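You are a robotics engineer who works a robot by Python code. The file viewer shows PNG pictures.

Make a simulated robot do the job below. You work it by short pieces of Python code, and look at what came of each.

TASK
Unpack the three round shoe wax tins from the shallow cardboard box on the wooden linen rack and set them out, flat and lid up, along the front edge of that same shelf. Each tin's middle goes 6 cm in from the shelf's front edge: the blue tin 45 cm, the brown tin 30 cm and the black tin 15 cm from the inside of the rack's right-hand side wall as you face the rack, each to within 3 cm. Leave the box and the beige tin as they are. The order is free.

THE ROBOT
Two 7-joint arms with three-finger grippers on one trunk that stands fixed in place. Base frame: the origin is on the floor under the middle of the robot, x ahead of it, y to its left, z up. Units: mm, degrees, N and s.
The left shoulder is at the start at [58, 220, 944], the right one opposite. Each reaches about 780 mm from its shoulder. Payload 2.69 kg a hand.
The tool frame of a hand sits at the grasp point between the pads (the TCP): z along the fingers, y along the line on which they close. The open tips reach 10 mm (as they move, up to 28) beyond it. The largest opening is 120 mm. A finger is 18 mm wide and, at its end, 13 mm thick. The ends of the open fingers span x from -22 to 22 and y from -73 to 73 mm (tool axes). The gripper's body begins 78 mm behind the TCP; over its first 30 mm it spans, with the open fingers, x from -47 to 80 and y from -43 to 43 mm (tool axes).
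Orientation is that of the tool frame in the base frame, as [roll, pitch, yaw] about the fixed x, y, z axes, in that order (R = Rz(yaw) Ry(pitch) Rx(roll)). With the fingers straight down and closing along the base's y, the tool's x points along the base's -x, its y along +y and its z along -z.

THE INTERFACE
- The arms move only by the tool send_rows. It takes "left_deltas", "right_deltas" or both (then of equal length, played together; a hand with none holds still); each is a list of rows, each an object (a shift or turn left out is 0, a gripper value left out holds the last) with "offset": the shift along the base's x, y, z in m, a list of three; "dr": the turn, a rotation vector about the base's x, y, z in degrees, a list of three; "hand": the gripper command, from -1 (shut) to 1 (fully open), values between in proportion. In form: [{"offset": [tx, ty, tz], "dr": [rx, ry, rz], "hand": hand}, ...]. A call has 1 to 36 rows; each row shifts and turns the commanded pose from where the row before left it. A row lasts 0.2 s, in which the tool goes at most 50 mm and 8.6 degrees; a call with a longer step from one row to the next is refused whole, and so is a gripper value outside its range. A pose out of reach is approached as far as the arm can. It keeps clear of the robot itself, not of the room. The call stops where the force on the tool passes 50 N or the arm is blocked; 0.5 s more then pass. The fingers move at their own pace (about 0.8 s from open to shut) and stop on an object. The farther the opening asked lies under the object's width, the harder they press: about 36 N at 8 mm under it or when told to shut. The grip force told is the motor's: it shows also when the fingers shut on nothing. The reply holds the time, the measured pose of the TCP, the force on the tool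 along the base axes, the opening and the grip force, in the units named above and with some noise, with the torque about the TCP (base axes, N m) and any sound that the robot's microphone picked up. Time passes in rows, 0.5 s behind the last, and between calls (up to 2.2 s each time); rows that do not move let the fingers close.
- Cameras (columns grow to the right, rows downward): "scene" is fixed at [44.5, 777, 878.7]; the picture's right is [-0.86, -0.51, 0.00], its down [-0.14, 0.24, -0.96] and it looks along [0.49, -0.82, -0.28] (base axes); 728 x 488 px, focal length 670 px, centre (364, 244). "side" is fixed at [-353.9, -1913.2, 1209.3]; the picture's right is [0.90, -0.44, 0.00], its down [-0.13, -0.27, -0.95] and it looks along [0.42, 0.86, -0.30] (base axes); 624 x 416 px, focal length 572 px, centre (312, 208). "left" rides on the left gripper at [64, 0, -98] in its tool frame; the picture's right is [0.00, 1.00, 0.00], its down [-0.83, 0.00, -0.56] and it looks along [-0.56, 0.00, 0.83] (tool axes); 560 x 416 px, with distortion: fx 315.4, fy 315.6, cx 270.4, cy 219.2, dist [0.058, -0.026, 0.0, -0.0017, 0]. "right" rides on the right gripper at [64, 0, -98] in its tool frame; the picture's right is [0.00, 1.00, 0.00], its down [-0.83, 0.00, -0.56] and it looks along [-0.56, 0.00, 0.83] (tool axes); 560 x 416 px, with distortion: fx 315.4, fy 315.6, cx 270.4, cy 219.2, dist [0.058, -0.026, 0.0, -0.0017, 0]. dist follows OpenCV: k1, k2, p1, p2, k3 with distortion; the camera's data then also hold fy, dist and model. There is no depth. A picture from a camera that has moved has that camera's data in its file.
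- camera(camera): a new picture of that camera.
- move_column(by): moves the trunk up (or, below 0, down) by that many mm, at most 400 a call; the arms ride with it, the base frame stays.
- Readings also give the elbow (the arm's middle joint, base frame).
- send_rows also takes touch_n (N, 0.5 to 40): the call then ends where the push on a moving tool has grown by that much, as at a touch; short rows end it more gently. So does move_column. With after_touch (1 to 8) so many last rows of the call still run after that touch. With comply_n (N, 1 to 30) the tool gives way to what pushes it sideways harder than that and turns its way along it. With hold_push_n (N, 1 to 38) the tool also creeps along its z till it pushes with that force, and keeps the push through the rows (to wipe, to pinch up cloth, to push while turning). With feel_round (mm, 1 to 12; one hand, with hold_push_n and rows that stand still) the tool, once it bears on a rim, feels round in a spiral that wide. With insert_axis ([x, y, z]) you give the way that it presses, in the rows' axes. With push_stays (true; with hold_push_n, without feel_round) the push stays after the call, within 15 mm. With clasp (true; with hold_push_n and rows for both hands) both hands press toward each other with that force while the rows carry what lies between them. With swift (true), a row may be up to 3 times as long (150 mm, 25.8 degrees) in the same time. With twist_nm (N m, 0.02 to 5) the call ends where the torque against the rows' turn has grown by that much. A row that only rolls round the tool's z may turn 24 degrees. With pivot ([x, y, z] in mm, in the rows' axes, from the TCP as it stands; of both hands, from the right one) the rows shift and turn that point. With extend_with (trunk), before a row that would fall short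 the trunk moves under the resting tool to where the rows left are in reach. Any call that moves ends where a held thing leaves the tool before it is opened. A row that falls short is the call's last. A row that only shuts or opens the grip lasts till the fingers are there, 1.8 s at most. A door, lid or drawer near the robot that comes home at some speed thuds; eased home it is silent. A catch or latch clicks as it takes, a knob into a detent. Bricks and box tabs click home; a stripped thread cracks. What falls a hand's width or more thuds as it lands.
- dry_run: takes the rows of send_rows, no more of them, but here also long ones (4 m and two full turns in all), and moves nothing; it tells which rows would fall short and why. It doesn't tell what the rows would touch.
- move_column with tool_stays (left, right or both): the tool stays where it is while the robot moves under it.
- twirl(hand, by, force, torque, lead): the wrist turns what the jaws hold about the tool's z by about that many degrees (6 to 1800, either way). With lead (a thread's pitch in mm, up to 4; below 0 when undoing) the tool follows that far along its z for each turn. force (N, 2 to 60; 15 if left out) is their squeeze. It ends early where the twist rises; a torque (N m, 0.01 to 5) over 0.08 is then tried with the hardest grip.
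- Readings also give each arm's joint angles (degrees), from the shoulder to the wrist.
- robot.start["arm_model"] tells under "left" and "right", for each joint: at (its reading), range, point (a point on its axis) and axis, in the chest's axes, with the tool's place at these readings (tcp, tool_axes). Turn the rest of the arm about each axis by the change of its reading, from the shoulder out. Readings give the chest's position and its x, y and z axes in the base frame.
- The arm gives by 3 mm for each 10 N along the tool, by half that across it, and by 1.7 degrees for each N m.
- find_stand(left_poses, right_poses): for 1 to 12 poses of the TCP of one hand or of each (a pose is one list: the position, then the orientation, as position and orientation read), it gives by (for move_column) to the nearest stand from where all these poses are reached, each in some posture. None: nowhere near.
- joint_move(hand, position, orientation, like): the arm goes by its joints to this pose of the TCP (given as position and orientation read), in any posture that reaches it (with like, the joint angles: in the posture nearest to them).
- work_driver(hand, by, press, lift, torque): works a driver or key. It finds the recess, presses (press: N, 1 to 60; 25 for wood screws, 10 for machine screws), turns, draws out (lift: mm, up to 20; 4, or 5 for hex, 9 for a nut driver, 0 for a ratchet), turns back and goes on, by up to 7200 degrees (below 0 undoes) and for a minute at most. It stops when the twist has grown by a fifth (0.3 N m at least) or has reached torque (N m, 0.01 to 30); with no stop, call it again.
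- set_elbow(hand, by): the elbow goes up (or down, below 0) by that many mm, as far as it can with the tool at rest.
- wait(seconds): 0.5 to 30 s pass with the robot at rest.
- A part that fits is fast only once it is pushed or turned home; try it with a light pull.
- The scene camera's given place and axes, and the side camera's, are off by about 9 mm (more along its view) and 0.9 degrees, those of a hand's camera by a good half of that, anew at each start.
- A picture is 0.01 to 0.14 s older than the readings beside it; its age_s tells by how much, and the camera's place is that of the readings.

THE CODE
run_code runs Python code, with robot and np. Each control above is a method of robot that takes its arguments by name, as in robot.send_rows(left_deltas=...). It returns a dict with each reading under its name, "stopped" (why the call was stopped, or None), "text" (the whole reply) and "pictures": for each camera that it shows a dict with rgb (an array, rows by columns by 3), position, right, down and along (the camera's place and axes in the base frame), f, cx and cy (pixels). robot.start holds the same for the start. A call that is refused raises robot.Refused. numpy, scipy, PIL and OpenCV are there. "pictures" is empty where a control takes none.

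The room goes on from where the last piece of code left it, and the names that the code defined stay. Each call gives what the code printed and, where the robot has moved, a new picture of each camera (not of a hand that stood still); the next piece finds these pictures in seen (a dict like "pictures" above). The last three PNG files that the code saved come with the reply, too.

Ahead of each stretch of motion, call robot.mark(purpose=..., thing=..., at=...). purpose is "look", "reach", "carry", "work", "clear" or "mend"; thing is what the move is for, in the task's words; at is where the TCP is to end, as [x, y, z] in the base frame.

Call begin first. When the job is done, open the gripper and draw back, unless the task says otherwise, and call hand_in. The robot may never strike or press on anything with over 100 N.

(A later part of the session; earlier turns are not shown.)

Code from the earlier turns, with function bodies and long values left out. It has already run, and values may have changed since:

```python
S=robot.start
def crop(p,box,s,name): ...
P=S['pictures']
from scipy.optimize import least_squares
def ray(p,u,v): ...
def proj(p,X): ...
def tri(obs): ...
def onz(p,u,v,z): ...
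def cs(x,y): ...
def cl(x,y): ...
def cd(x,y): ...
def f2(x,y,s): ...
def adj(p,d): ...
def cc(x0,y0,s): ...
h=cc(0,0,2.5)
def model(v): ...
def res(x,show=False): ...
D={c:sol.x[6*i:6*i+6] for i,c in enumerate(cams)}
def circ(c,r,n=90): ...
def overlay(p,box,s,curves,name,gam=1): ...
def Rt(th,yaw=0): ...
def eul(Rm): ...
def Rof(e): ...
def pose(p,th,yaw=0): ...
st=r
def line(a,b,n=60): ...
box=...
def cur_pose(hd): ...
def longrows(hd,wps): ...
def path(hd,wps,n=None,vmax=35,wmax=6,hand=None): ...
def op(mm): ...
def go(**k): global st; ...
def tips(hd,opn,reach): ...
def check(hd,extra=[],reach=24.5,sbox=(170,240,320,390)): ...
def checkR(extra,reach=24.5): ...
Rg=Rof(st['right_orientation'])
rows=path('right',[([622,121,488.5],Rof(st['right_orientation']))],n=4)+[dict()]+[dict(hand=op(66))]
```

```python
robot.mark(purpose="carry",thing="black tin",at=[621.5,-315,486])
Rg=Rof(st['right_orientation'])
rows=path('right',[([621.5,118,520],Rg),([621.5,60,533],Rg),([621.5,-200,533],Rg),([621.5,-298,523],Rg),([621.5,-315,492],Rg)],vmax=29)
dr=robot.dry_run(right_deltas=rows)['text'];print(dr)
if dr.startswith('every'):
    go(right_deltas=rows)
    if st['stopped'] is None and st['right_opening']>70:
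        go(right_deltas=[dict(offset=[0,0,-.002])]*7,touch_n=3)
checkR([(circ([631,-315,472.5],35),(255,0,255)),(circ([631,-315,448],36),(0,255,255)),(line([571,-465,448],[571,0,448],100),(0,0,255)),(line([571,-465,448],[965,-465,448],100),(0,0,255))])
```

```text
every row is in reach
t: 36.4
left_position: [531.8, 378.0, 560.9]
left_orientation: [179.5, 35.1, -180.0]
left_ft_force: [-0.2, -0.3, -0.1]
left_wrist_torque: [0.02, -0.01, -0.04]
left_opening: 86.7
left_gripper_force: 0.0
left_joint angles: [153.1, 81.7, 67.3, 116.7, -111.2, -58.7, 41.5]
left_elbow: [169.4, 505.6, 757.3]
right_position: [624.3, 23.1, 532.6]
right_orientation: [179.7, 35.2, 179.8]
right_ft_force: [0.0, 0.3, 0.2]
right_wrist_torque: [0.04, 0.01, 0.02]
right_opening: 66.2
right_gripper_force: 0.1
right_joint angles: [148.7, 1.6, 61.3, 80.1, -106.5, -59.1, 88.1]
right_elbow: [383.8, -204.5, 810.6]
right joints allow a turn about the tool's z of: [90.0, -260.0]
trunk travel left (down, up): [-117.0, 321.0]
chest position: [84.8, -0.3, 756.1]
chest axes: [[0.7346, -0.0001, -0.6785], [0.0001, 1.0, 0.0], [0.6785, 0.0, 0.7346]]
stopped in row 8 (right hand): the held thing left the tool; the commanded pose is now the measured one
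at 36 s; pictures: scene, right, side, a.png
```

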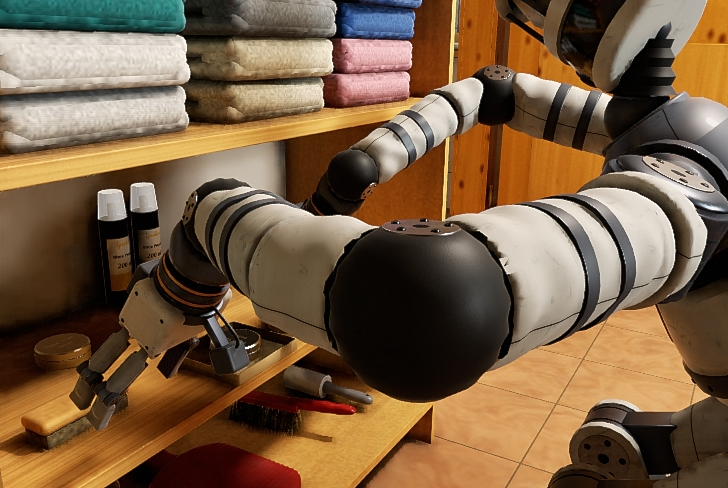

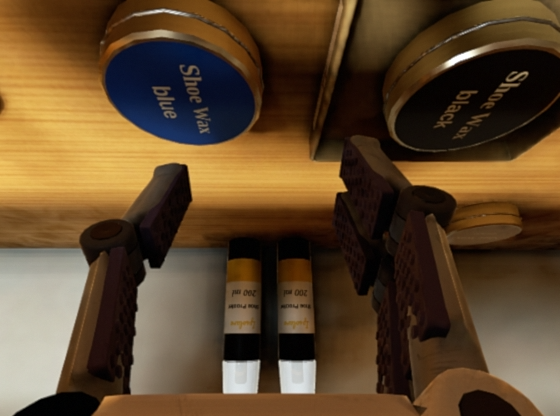

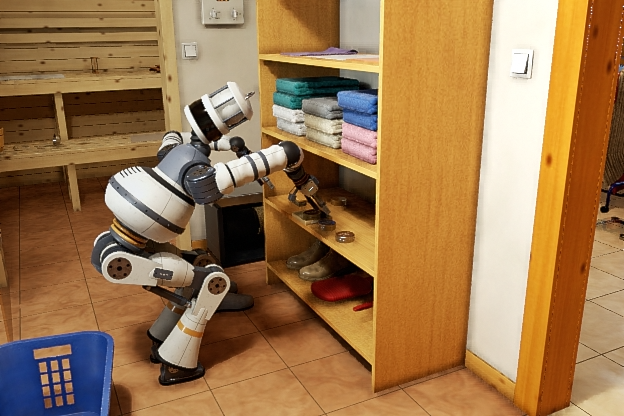

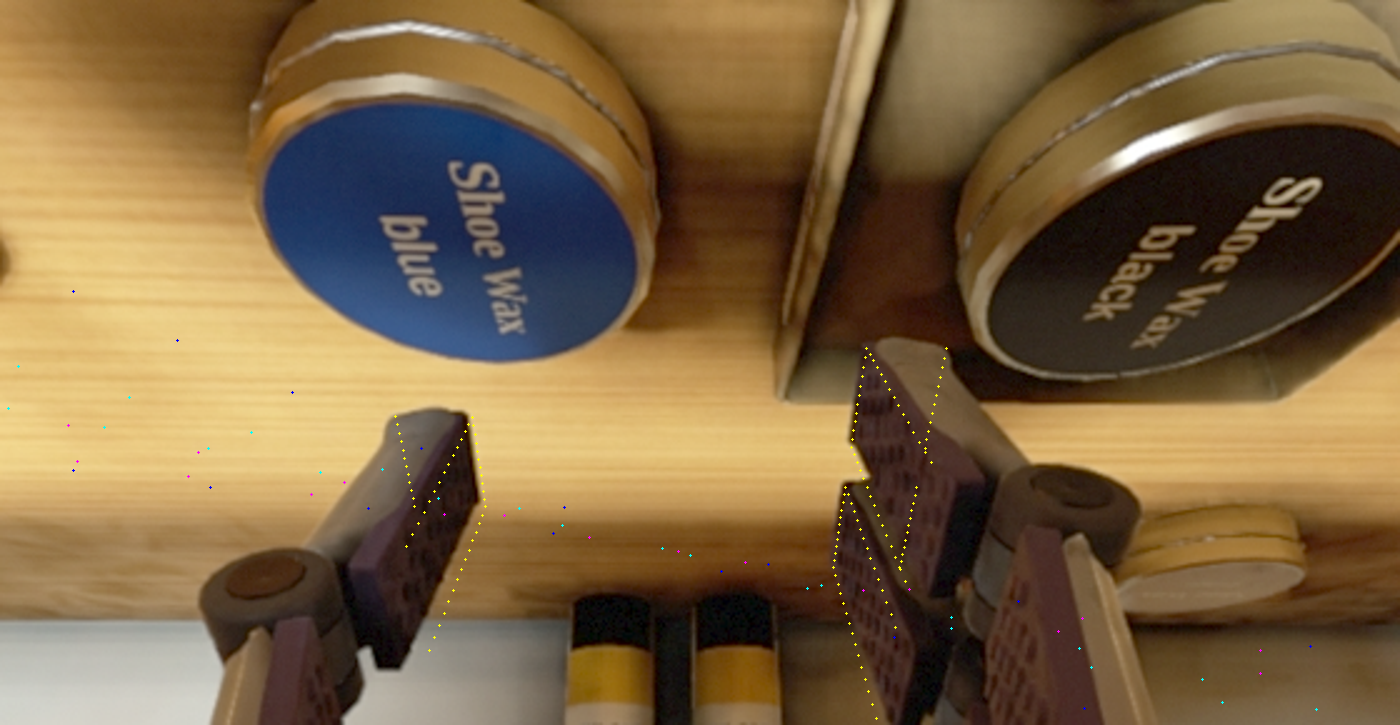

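```python
a=adj(robot.camera(camera='right')['pictures']['right'],D['right'])
def fitc(cam,uvs,z):
    X=np.array([onz(cam,*uv,z)[:2] for uv in uvs])
    s=least_squares(lambda v:np.linalg.norm(X-v[:2],axis=1)-v[2],[*X.mean(0),33]);return s.x,s.fun
print(fitc(a,[h(*q) for q in [(988,315),(1030,240),(1130,168),(1250,128),(1370,130),(1385,240),(1260,330),(1130,372),(1030,366)]],475))
print(fitc(a,[h(*q) for q in [(262,195),(300,128),(400,102),(520,135),(636,260),(600,335),(500,361),(360,320)]],472.5))
for q in [(776,398),(1285,398),(850,5)]: print(onz(a,*h(*q),465))
overlay(a,(0,0,560,290),2.5,[(box,(255,0,0))],'a.png',.7)
```

```text
(array([633.14, 119.2 ,  32.89]), array([-0.23, -0.57,  0.22,  0.19,  0.37, -0.3 , -0.59,  0.71,  0.2 ]))
(array([632.77, -15.21,  32.83]), array([ 0.38,  0.34,  0.26, -0.8 ,  0.02,  0.36,  0.24, -0.8 ]))
[692.84  52.21 465.  ]
[692.74 185.15 465.  ]
[589.73  49.47 465.  ]
at 36 s; pictures: a.png
```

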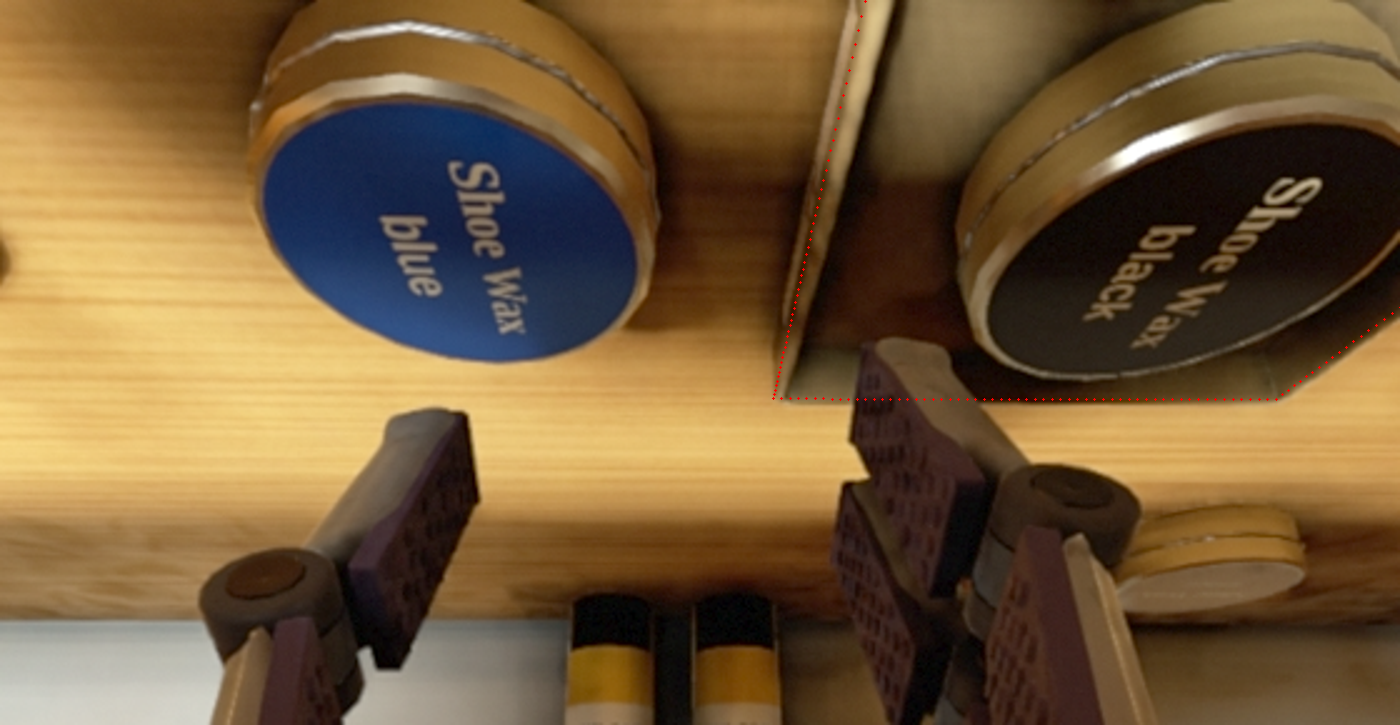

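```python
robot.mark(purpose="mend",thing="black tin",at=[626,119.5,484])
rows=path('right',[([618,119.5,514],Rt(26))],hand=op(86),vmax=28)
dn=[dict(offset=(np.array([.008,0,-.029])*k).tolist()) for k in (.2,.35,.3,.15)]+[dict()]
dr=robot.dry_run(right_deltas=rows+dn)['text'];print(dr)
if dr.startswith('every'):
    go(right_deltas=rows+dn)
checkR([(circ([633,119,475],35),(255,0,255)),(circ([633,119,450.5],36),(0,255,255)),(box,(255,0,0))],reach=21.5)
```

```text
every row is in reach
t: 39.3
left_position: [531.7, 378.0, 561.1]
left_orientation: [179.5, 35.1, -180.0]
left_ft_force: [-0.7, -0.1, 0.6]
left_wrist_torque: [0.03, -0.01, -0.01]
left_opening: 86.7
left_gripper_force: 0.0
left_joint angles: [153.3, 81.7, 67.4, 116.7, -111.1, -58.9, 41.5]
left_elbow: [169.4, 505.6, 757.3]
right_position: [624.0, 117.7, 486.0]
right_orientation: [-180.0, 25.9, -179.8]
right_ft_force: [0.8, 0.0, 0.2]
right_wrist_torque: [0.04, 0.0, -0.02]
right_opening: 86.5
right_gripper_force: 0.0
right_joint angles: [125.1, -20.5, 89.7, 37.1, -119.1, -72.5, 62.1]
right_elbow: [361.2, -90.9, 706.0]
right joints allow a turn about the tool's z of: [110.0, -10.0]
trunk travel left (down, up): [-117.0, 321.0]
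chest position: [85.9, 0.1, 755.4]
chest axes: [[0.7342, 0.0, -0.6789], [0.0, 1.0, 0.0], [0.6789, 0.0, 0.7342]]
at 39 s; pictures: scene, right, side, a.png
```

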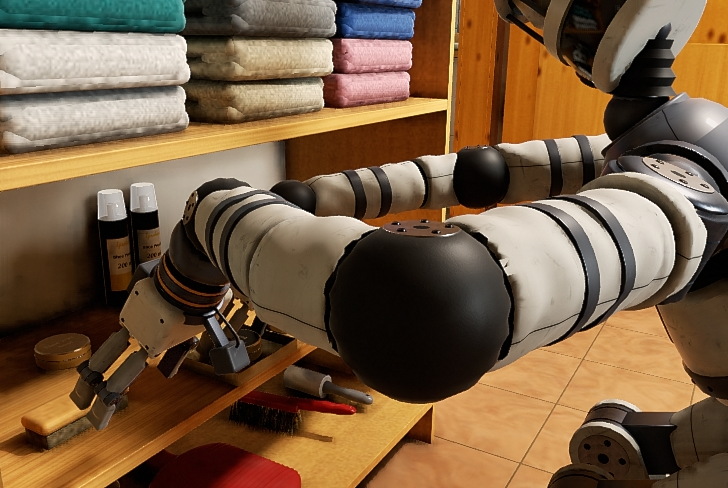

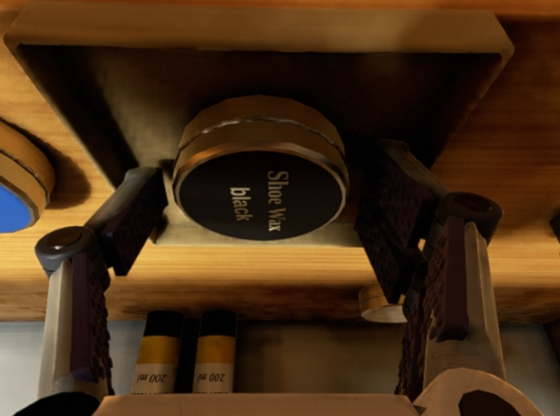

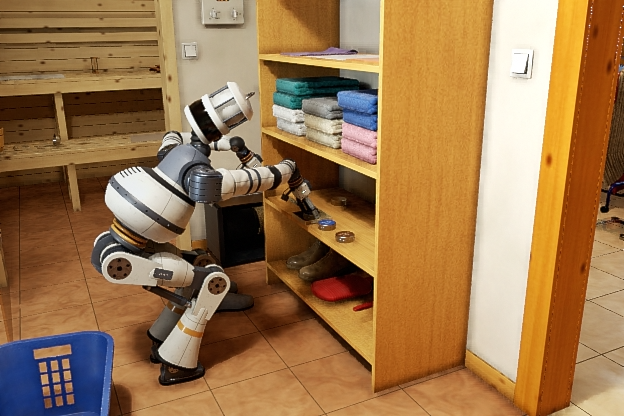

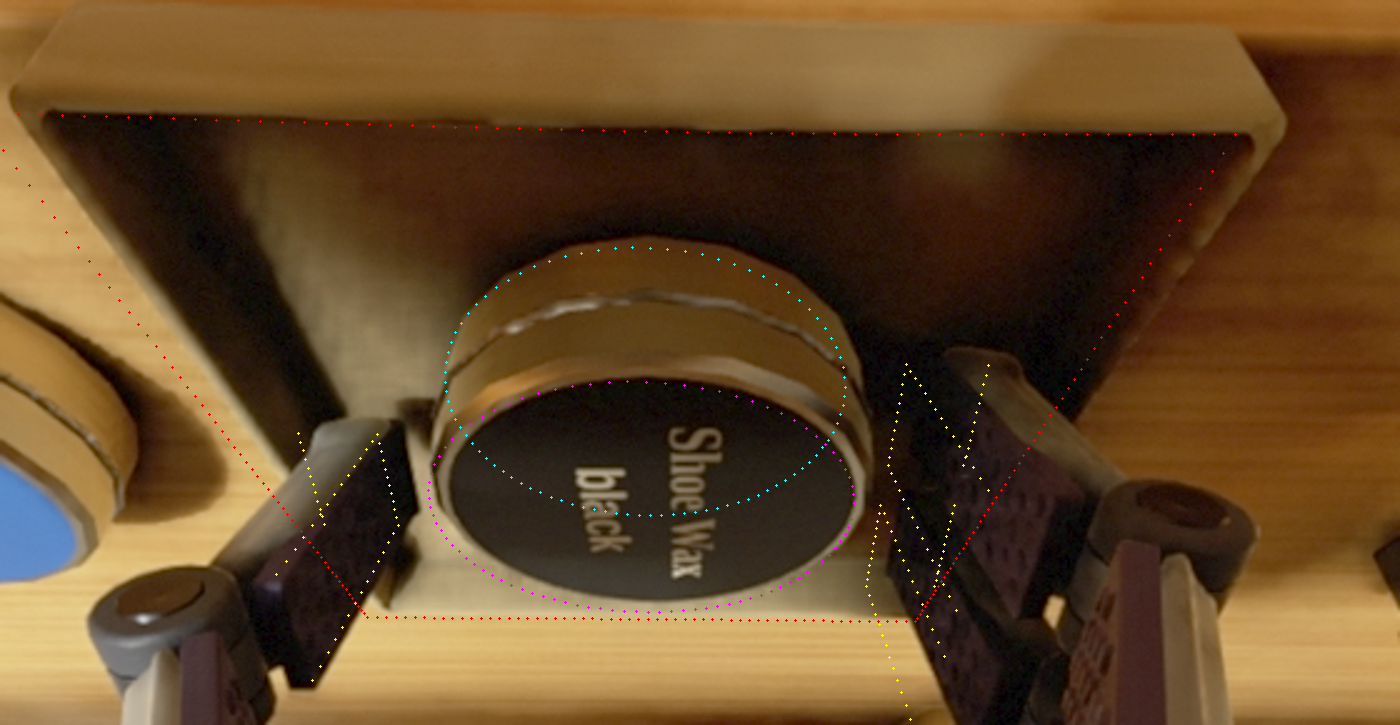

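```python
Rs0=Rof(S['right_orientation']);p=P['right']
B0=np.stack([p['right'],p['down'],p['along']],1)
off=B0.T@(np.array(S['right_position'])-p['position']);Rrel=B0.T@Rs0
def settled():
    r_=robot.camera(camera='right');p=r_['pictures']['right'];B=np.stack([p['right'],p['down'],p['along']],1)
    return p['position']+B@off,eul(B@Rrel),p
for i in range(2):
    q,e,p=settled();print(q,e)
a=adj(p,D['right'])
print(fitc(a,[h(*q) for q in [(450,480),(490,418),(570,388),(650,380),(750,395),(830,445),(855,505),(790,575),(660,600),(520,565)]],475))
```

```text
[621.68 121.7  484.49] [-179.9    25.99 -179.83]
[621.68 121.7  484.49] [-179.9    25.99 -179.83]
(array([629.93, 121.13,  32.47]), array([ 0.63,  0.68, -0.05, -0.23, -0.21, -0.66,  0.26,  0.64,  0.07,
       -1.13]))
at 39 s; pictures: none, as the robot has not moved
```

```python
go(right_deltas=[dict(offset=[.0015,0,-.0015]),dict(hand=op(65))]);
checkR([])
q,e,p=settled();print(q,e)
```

```text
t: 41.6
left_position: [531.5, 378.0, 561.1]
left_orientation: [179.6, 35.1, 180.0]
left_ft_force: [0.3, 0.4, 0.1]
left_wrist_torque: [0.0, 0.01, -0.01]
left_opening: 86.7
left_gripper_force: 0.2
left_joint angles: [153.0, 81.6, 67.2, 116.6, -111.4, -58.5, 41.6]
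left_elbow: [167.0, 506.2, 758.1]
right_position: [626.9, 120.3, 487.2]
right_orientation: [179.7, 25.8, -179.9]
right_ft_force: [-1.2, -2.4, 7.4]
right_wrist_torque: [0.19, 0.01, 0.06]
right_opening: 72.0
right_gripper_force: 21.6
right_joint angles: [123.2, -21.4, 94.5, 34.5, -123.5, -72.9, 59.6]
right_elbow: [357.7, -87.9, 704.1]
right joints allow a turn about the tool's z of: [110.0, -10.0]
trunk travel left (down, up): [-117.0, 321.0]
chest position: [85.4, -0.3, 757.7]
chest axes: [[0.7357, 0.0001, -0.6773], [0.0, 1.0, 0.0002], [0.6773, -0.0001, 0.7357]]
[625.75 120.12 486.05] [179.72  25.86 179.99]
at 42 s; pictures: scene, right, side, a.png
```

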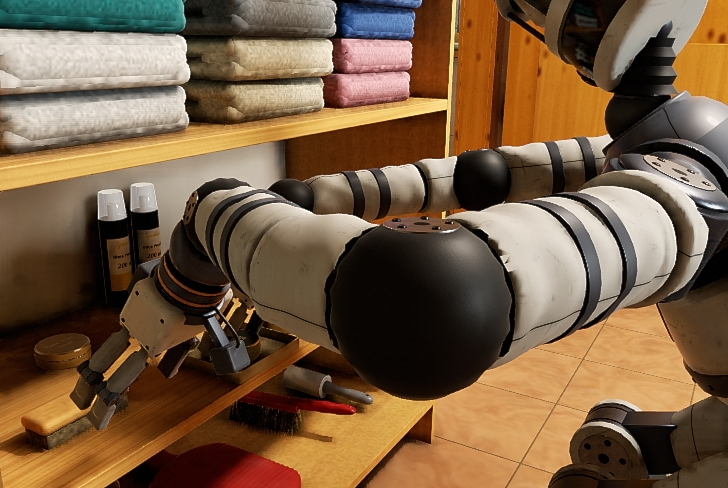

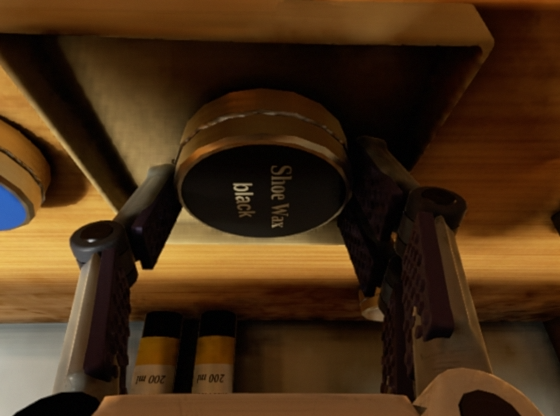

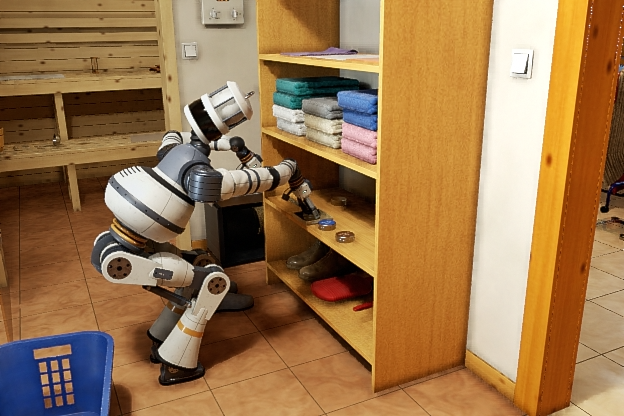

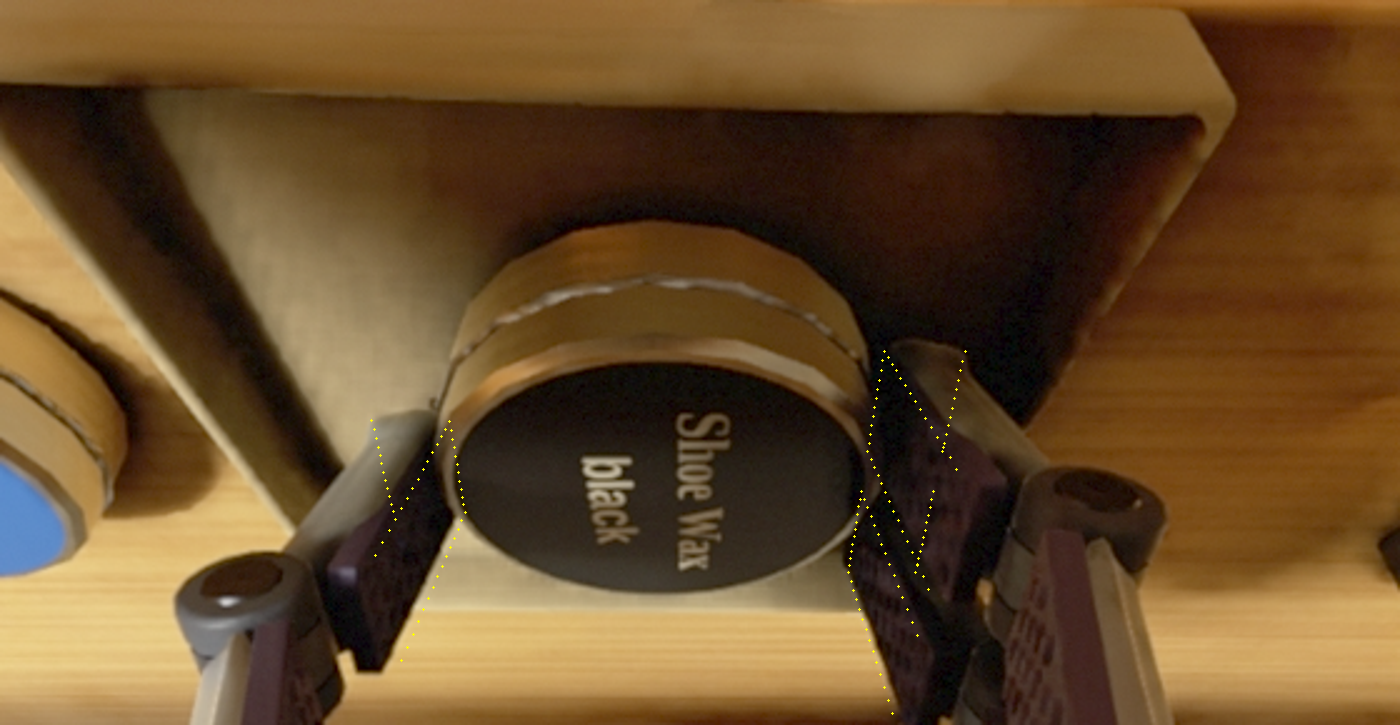

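```python
robot.mark(purpose="carry",thing="black tin",at=[625,-315,484])
Rg=Rof(st['right_orientation'])
go(right_deltas=path('right',[([625,119,510],Rg),([617,112,527],Rg)],n=5));
checkR([(box,(255,0,0))])
q,e,p=settled();print(q,e)
```

```text
t: 43.1
left_position: [531.8, 378.1, 560.8]
left_orientation: [179.7, 35.1, 180.0]
left_ft_force: [-0.4, -0.4, 0.1]
left_wrist_torque: [0.01, 0.0, 0.0]
left_opening: 86.7
left_gripper_force: 0.0
left_joint angles: [153.1, 81.7, 67.3, 116.7, -111.2, -58.7, 41.5]
left_elbow: [169.1, 505.0, 759.7]
right_position: [615.6, 110.2, 523.4]
right_orientation: [180.0, 25.8, -179.9]
right_ft_force: [0.1, -0.2, -0.6]
right_wrist_torque: [-0.02, 0.0, -0.03]
right_opening: 72.0
right_gripper_force: 21.4
right_joint angles: [125.8, -15.5, 98.3, 47.8, -124.7, -81.0, 63.6]
right_elbow: [374.5, -117.5, 710.9]
right joints allow a turn about the tool's z of: [120.0, -240.0]
trunk travel left (down, up): [-117.0, 321.0]
chest position: [85.8, -0.1, 755.9]
chest axes: [[0.7347, 0.0, -0.6784], [0.0, 1.0, 0.0], [0.6784, 0.0, 0.7347]]
[614.29 108.55 522.65] [-179.98   25.8  -179.94]
at 43 s; pictures: scene, right, side, a.png
```

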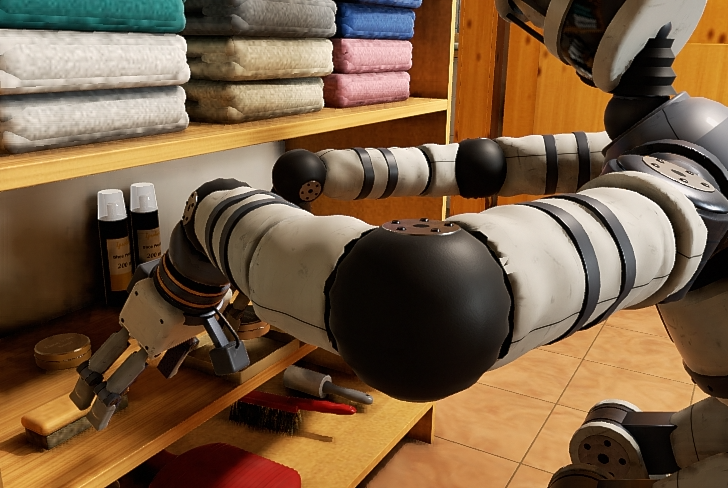

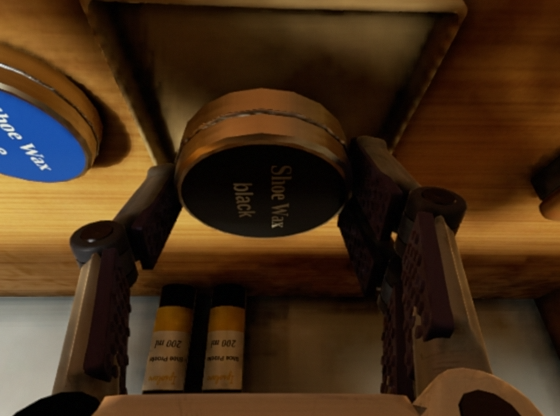

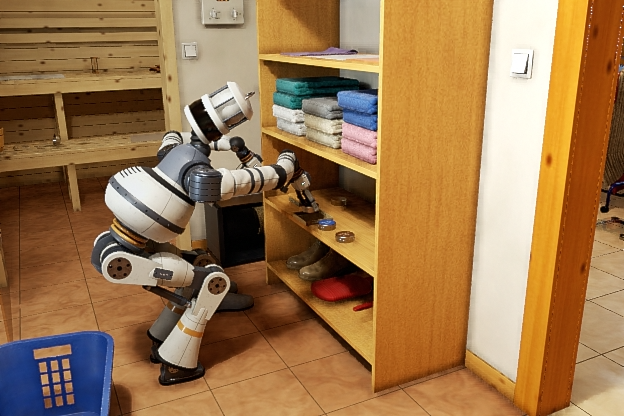

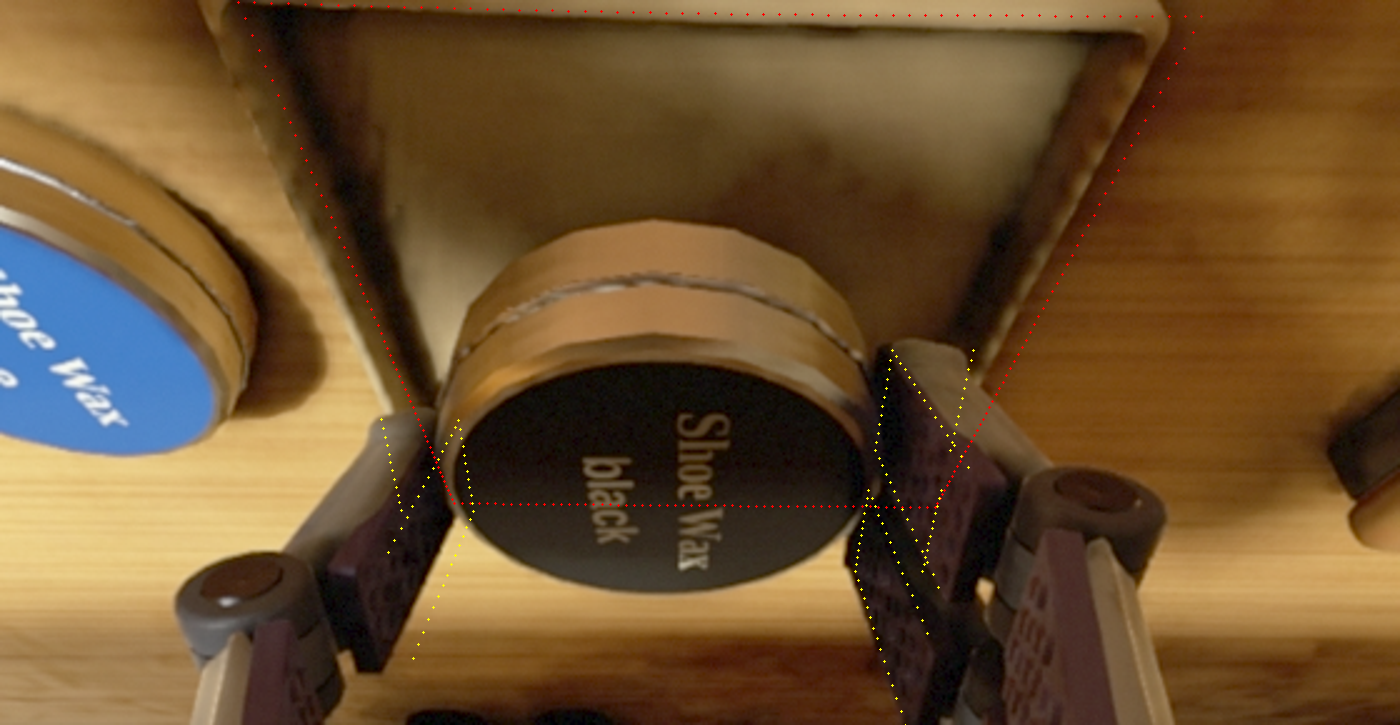

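```python
rows=path('right',[([611,50,528],Rg),([611,-200,528],Rg),([621,-297,519],Rg),([626,-314,491],Rg)],vmax=27)
dr=robot.dry_run(right_deltas=rows)['text'];print(dr)
if dr.startswith('every'):
    go(right_deltas=rows)
    if st['stopped'] is None and st['right_opening']>70:
        go(right_deltas=[dict(offset=[0,0,-.002])]*8,touch_n=3)
checkR([(circ([631,-315,472.5],35),(255,0,255)),(circ([631,-315,448],36),(0,255,255)),(line([571,-420,448],[571,-200,448],100),(0,0,255)),(line([620,-465,448],[965,-465,448],100),(0,0,255))])
```

```text
every row is in reach
t: 48.1
left_position: [531.8, 378.1, 560.8]
left_orientation: [179.7, 35.1, 180.0]
left_ft_force: [-0.8, -0.7, -1.1]
left_wrist_torque: [0.02, -0.01, -0.01]
left_opening: 86.7
left_gripper_force: 0.1
left_joint angles: [153.1, 81.6, 67.2, 116.6, -111.3, -58.6, 41.6]
left_elbow: [167.6, 502.6, 756.7]
right_position: [626.6, -313.9, 491.3]
right_orientation: [179.9, 26.0, -179.9]
right_ft_force: [0.4, 0.7, -0.5]
right_wrist_torque: [0.0, -0.03, 0.02]
right_opening: 72.0
right_gripper_force: 21.5
right_joint angles: [117.2, 53.7, 102.3, 88.0, -114.1, -67.8, 36.3]
right_elbow: [288.5, -436.9, 696.9]
right joints allow a turn about the tool's z of: [140.0, -210.0]
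trunk travel left (down, up): [-117.0, 321.0]
chest position: [85.7, -0.1, 756.3]
chest axes: [[0.735, 0.0, -0.6781], [0.0, 1.0, 0.0], [0.6781, 0.0, 0.735]]
t: 49.9
left_position: [531.7, 378.1, 560.8]
left_orientation: [179.7, 35.1, 180.0]
left_ft_force: [-0.7, -0.5, -0.2]
left_wrist_torque: [0.0, 0.0, 0.0]
left_opening: 86.7
left_gripper_force: 0.0
left_joint angles: [153.1, 81.6, 67.2, 116.6, -111.3, -58.6, 41.6]
left_elbow: [167.6, 502.6, 756.7]
right_position: [626.3, -311.7, 482.7]
right_orientation: [179.9, 26.0, -179.9]
right_ft_force: [0.0, -0.9, 0.4]
right_wrist_torque: [0.06, 0.02, -0.01]
right_opening: 72.0
right_gripper_force: 21.5
right_joint angles: [116.6, 53.4, 101.5, 87.6, -114.5, -66.6, 36.6]
right_elbow: [290.0, -438.6, 692.5]
right joints allow a turn about the tool's z of: [140.0, -210.0]
trunk travel left (down, up): [-117.0, 321.0]
chest position: [85.6, -0.1, 756.3]
chest axes: [[0.735, 0.0, -0.678], [0.0, 1.0, 0.0], [0.678, 0.0, 0.735]]
stopped in row 7 (right hand): the force on the tool changed by as much as was asked; the commanded pose now lies on the row's line, as far along as the tool got
at 50 s; pictures: scene, right, side, a.png
```

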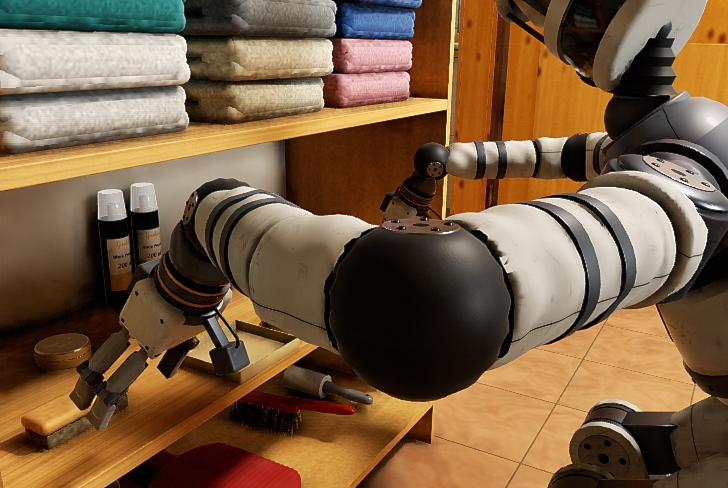

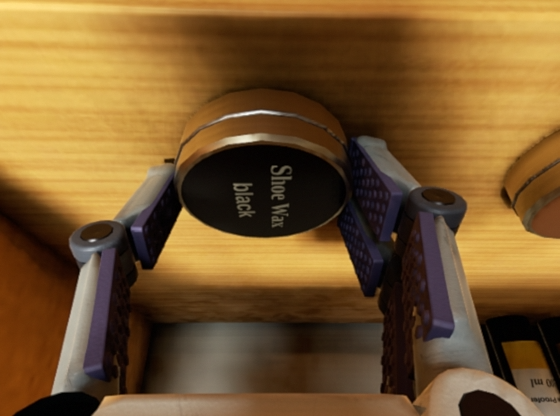

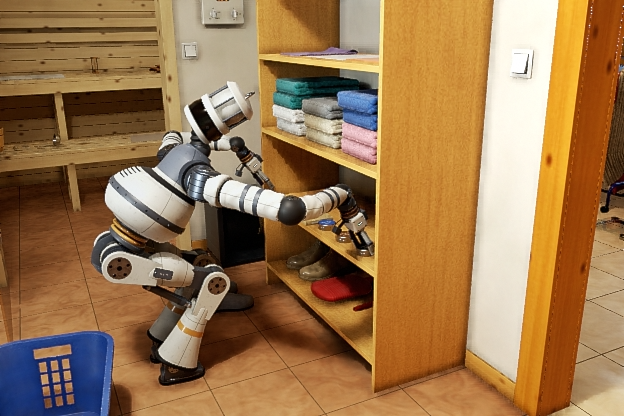

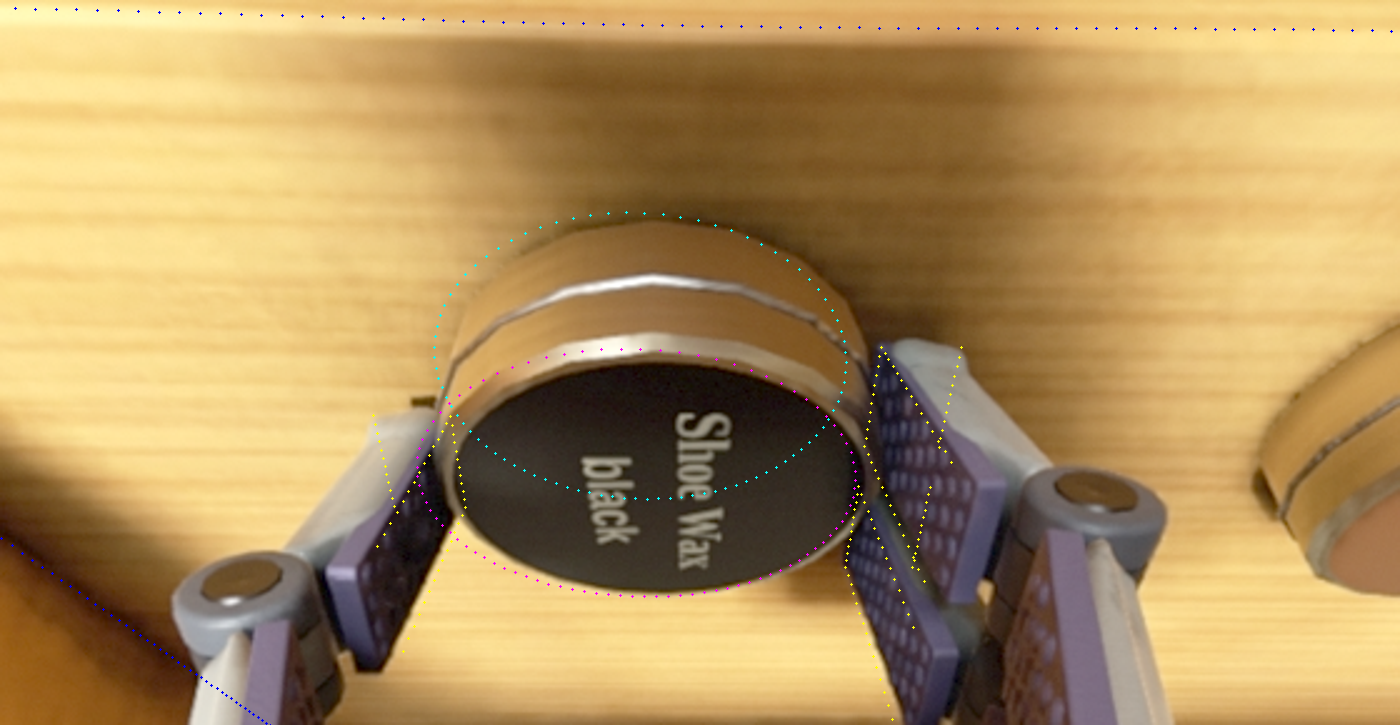

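```python
robot.mark(purpose="clear",thing="black tin",at=[490,-270,565])
rows=[dict(hand=1)]+path('right',[([600,-312,520],Rg),([490,-270,565],Rg)],vmax=30)
dr=robot.dry_run(right_deltas=rows)['text'];print(dr)
if dr.startswith('every'): go(right_deltas=rows)
tg=[(circ([631,y,472.5],33),(0,255,0)) for y in (-15,-165,-315)]
ed=[(line([571,-465,448],[571,-50,448],120),(0,0,255)),(line([571,-465,448],[965,-465,448],100),(0,0,255))]
a=adj(robot.camera(camera='right')['pictures']['right'],D['right'])
overlay(a,(0,0,560,416),2.5,tg+ed,'a.png',.8)
b=adj(robot.camera(camera='side')['pictures']['side'],D['side'])
overlay(b,(270,170,390,280),8,tg+[(box,(255,0,0)),(circ([833,250,470],33),(255,0,255))],'b.png',.8)
c=adj(robot.camera(camera='scene')['pictures']['scene'],D['scene'])
overlay(c,(0,280,330,470),4,[(box,(255,0,0)),(circ([833,250,470],33),(255,0,255))],'c.png',.7)
```

```text
every row is in reach
t: 52.8
left_position: [531.7, 378.1, 560.8]
left_orientation: [179.7, 35.1, 180.0]
left_ft_force: [0.0, -0.6, 0.5]
left_wrist_torque: [0.01, 0.01, 0.03]
left_opening: 86.7
left_gripper_force: 0.1
left_joint angles: [153.2, 81.7, 67.3, 116.7, -111.2, -58.8, 41.5]
left_elbow: [167.7, 507.2, 754.7]
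right_position: [491.7, -269.7, 565.5]
right_orientation: [179.4, 26.0, 179.9]
right_ft_force: [0.4, -0.4, -0.1]
right_wrist_torque: [-0.01, -0.01, 0.01]
right_opening: 119.6
right_gripper_force: 0.1
right_joint angles: [123.9, 69.3, 104.7, 127.5, -110.3, -82.5, 58.0]
right_elbow: [227.3, -484.9, 728.7]
right joints allow a turn about the tool's z of: [110.0, -230.0]
trunk travel left (down, up): [-117.0, 321.0]
chest position: [85.2, -0.3, 756.2]
chest axes: [[0.7343, 0.0, -0.6788], [0.0, 1.0, 0.0], [0.6788, 0.0, 0.7343]]
at 53 s; pictures: scene, right, side, a.png, b.png, c.png
```

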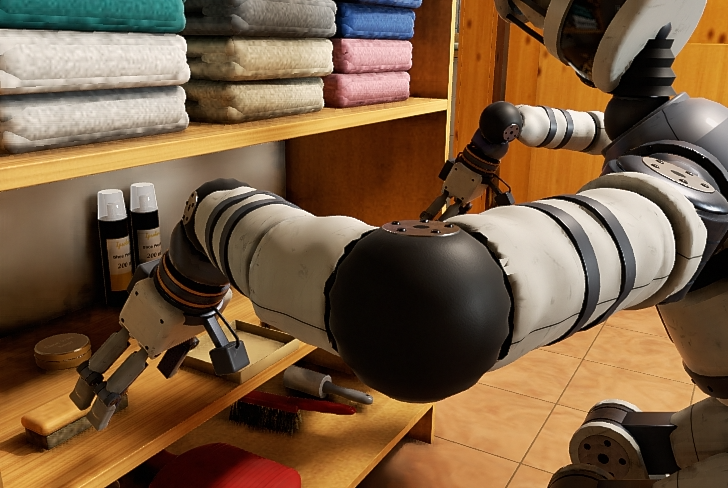

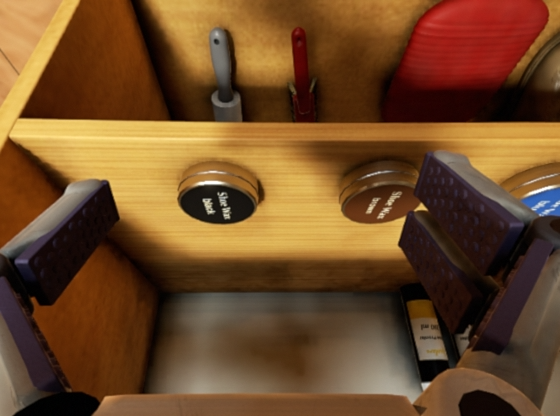

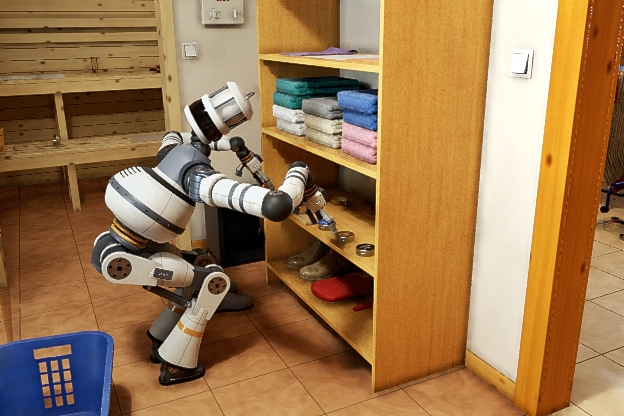

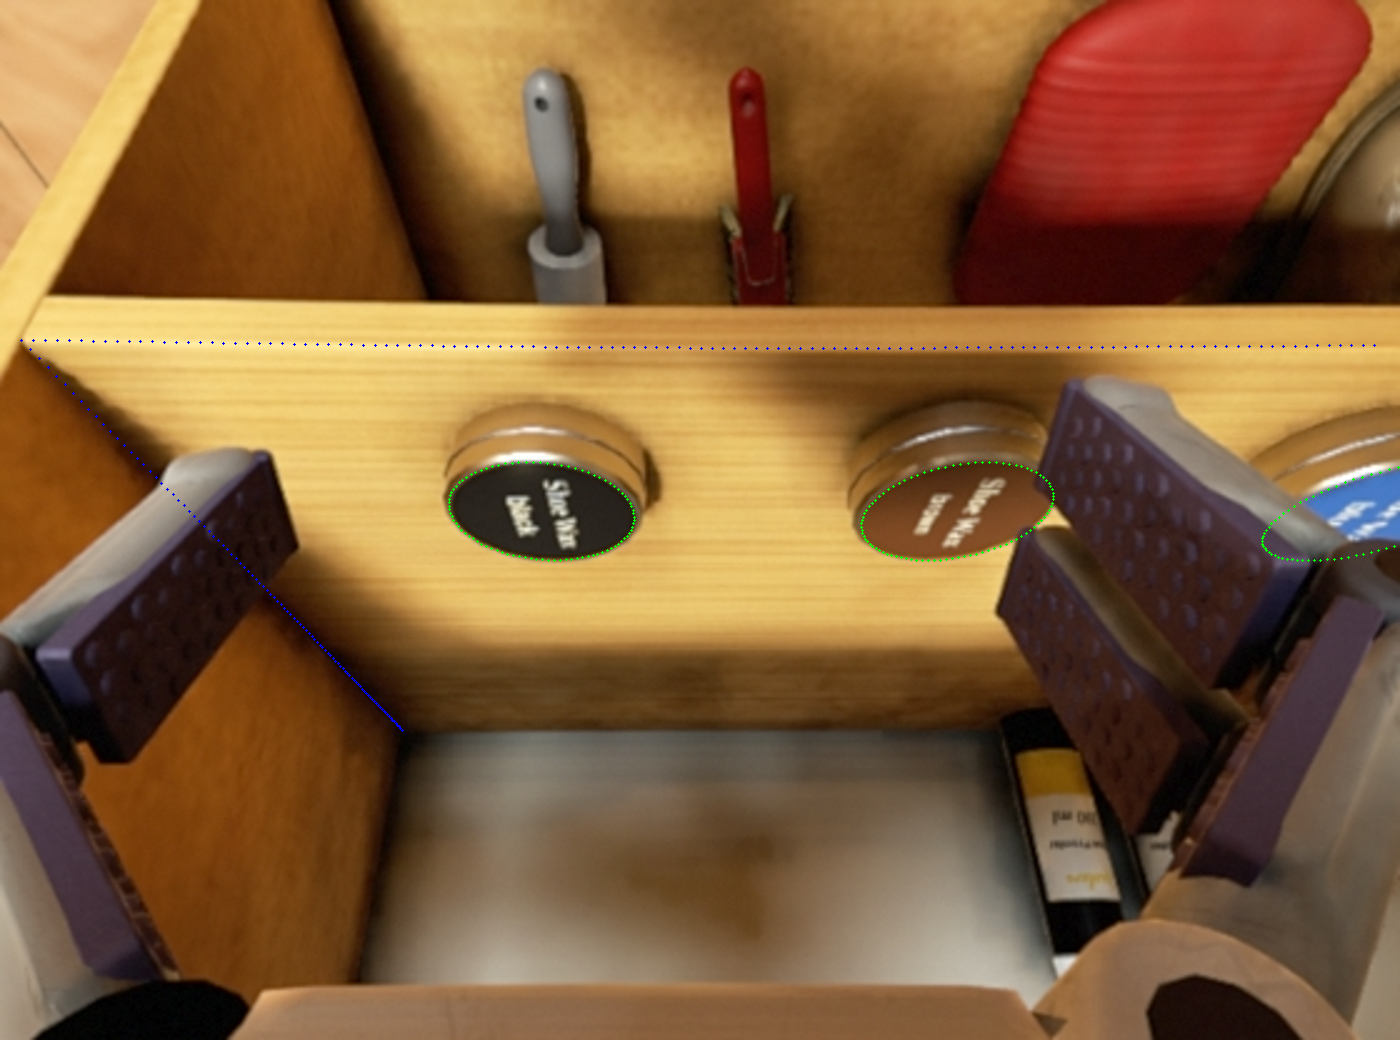

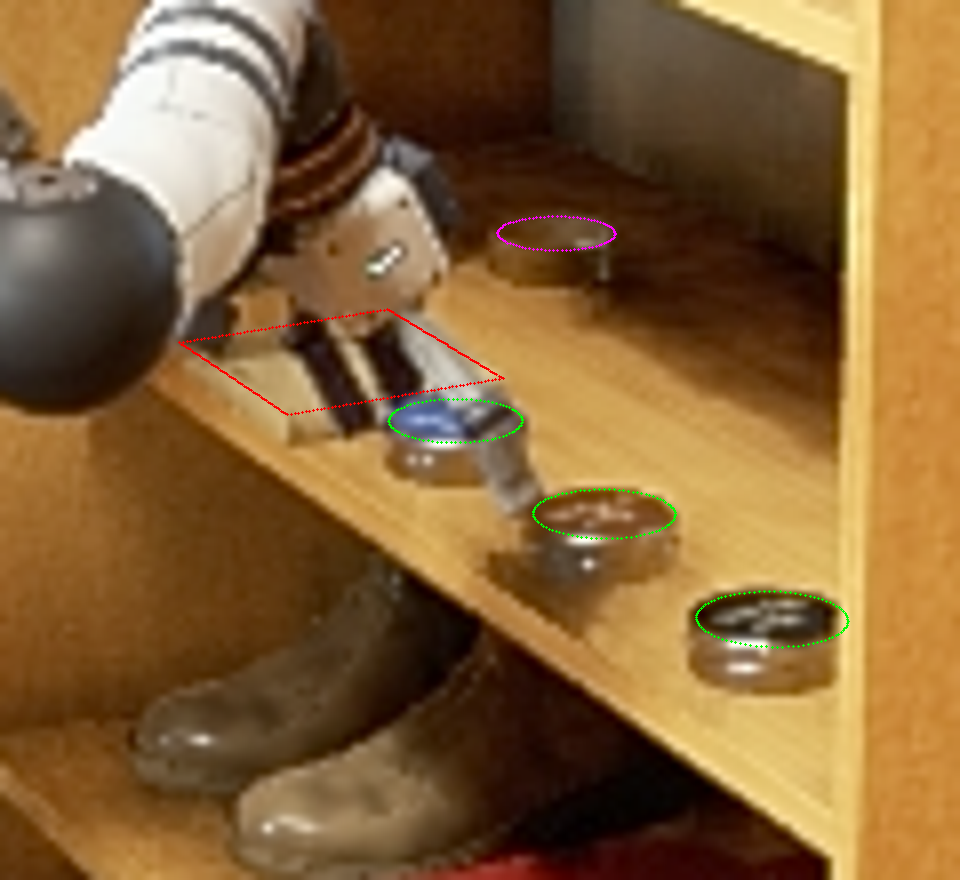

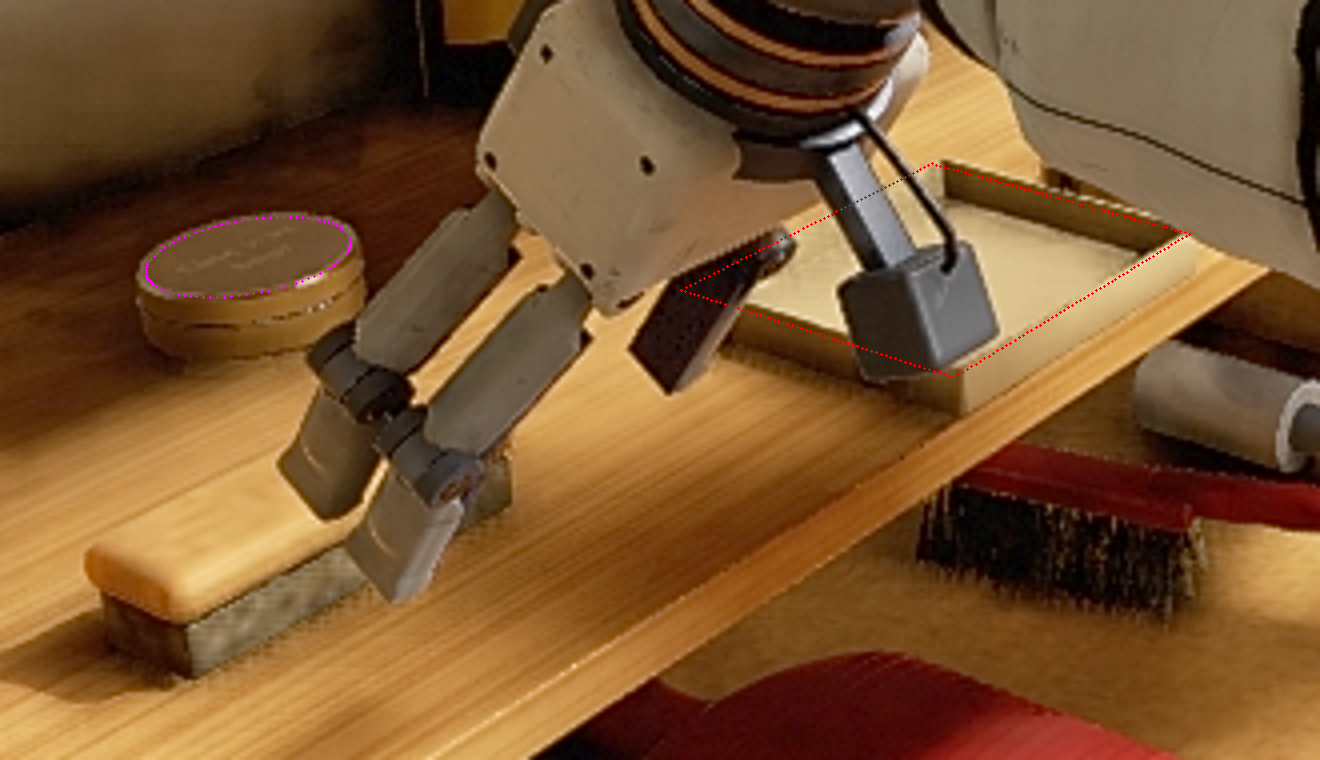

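Request:
hand_in()

```text
Handed in.
```

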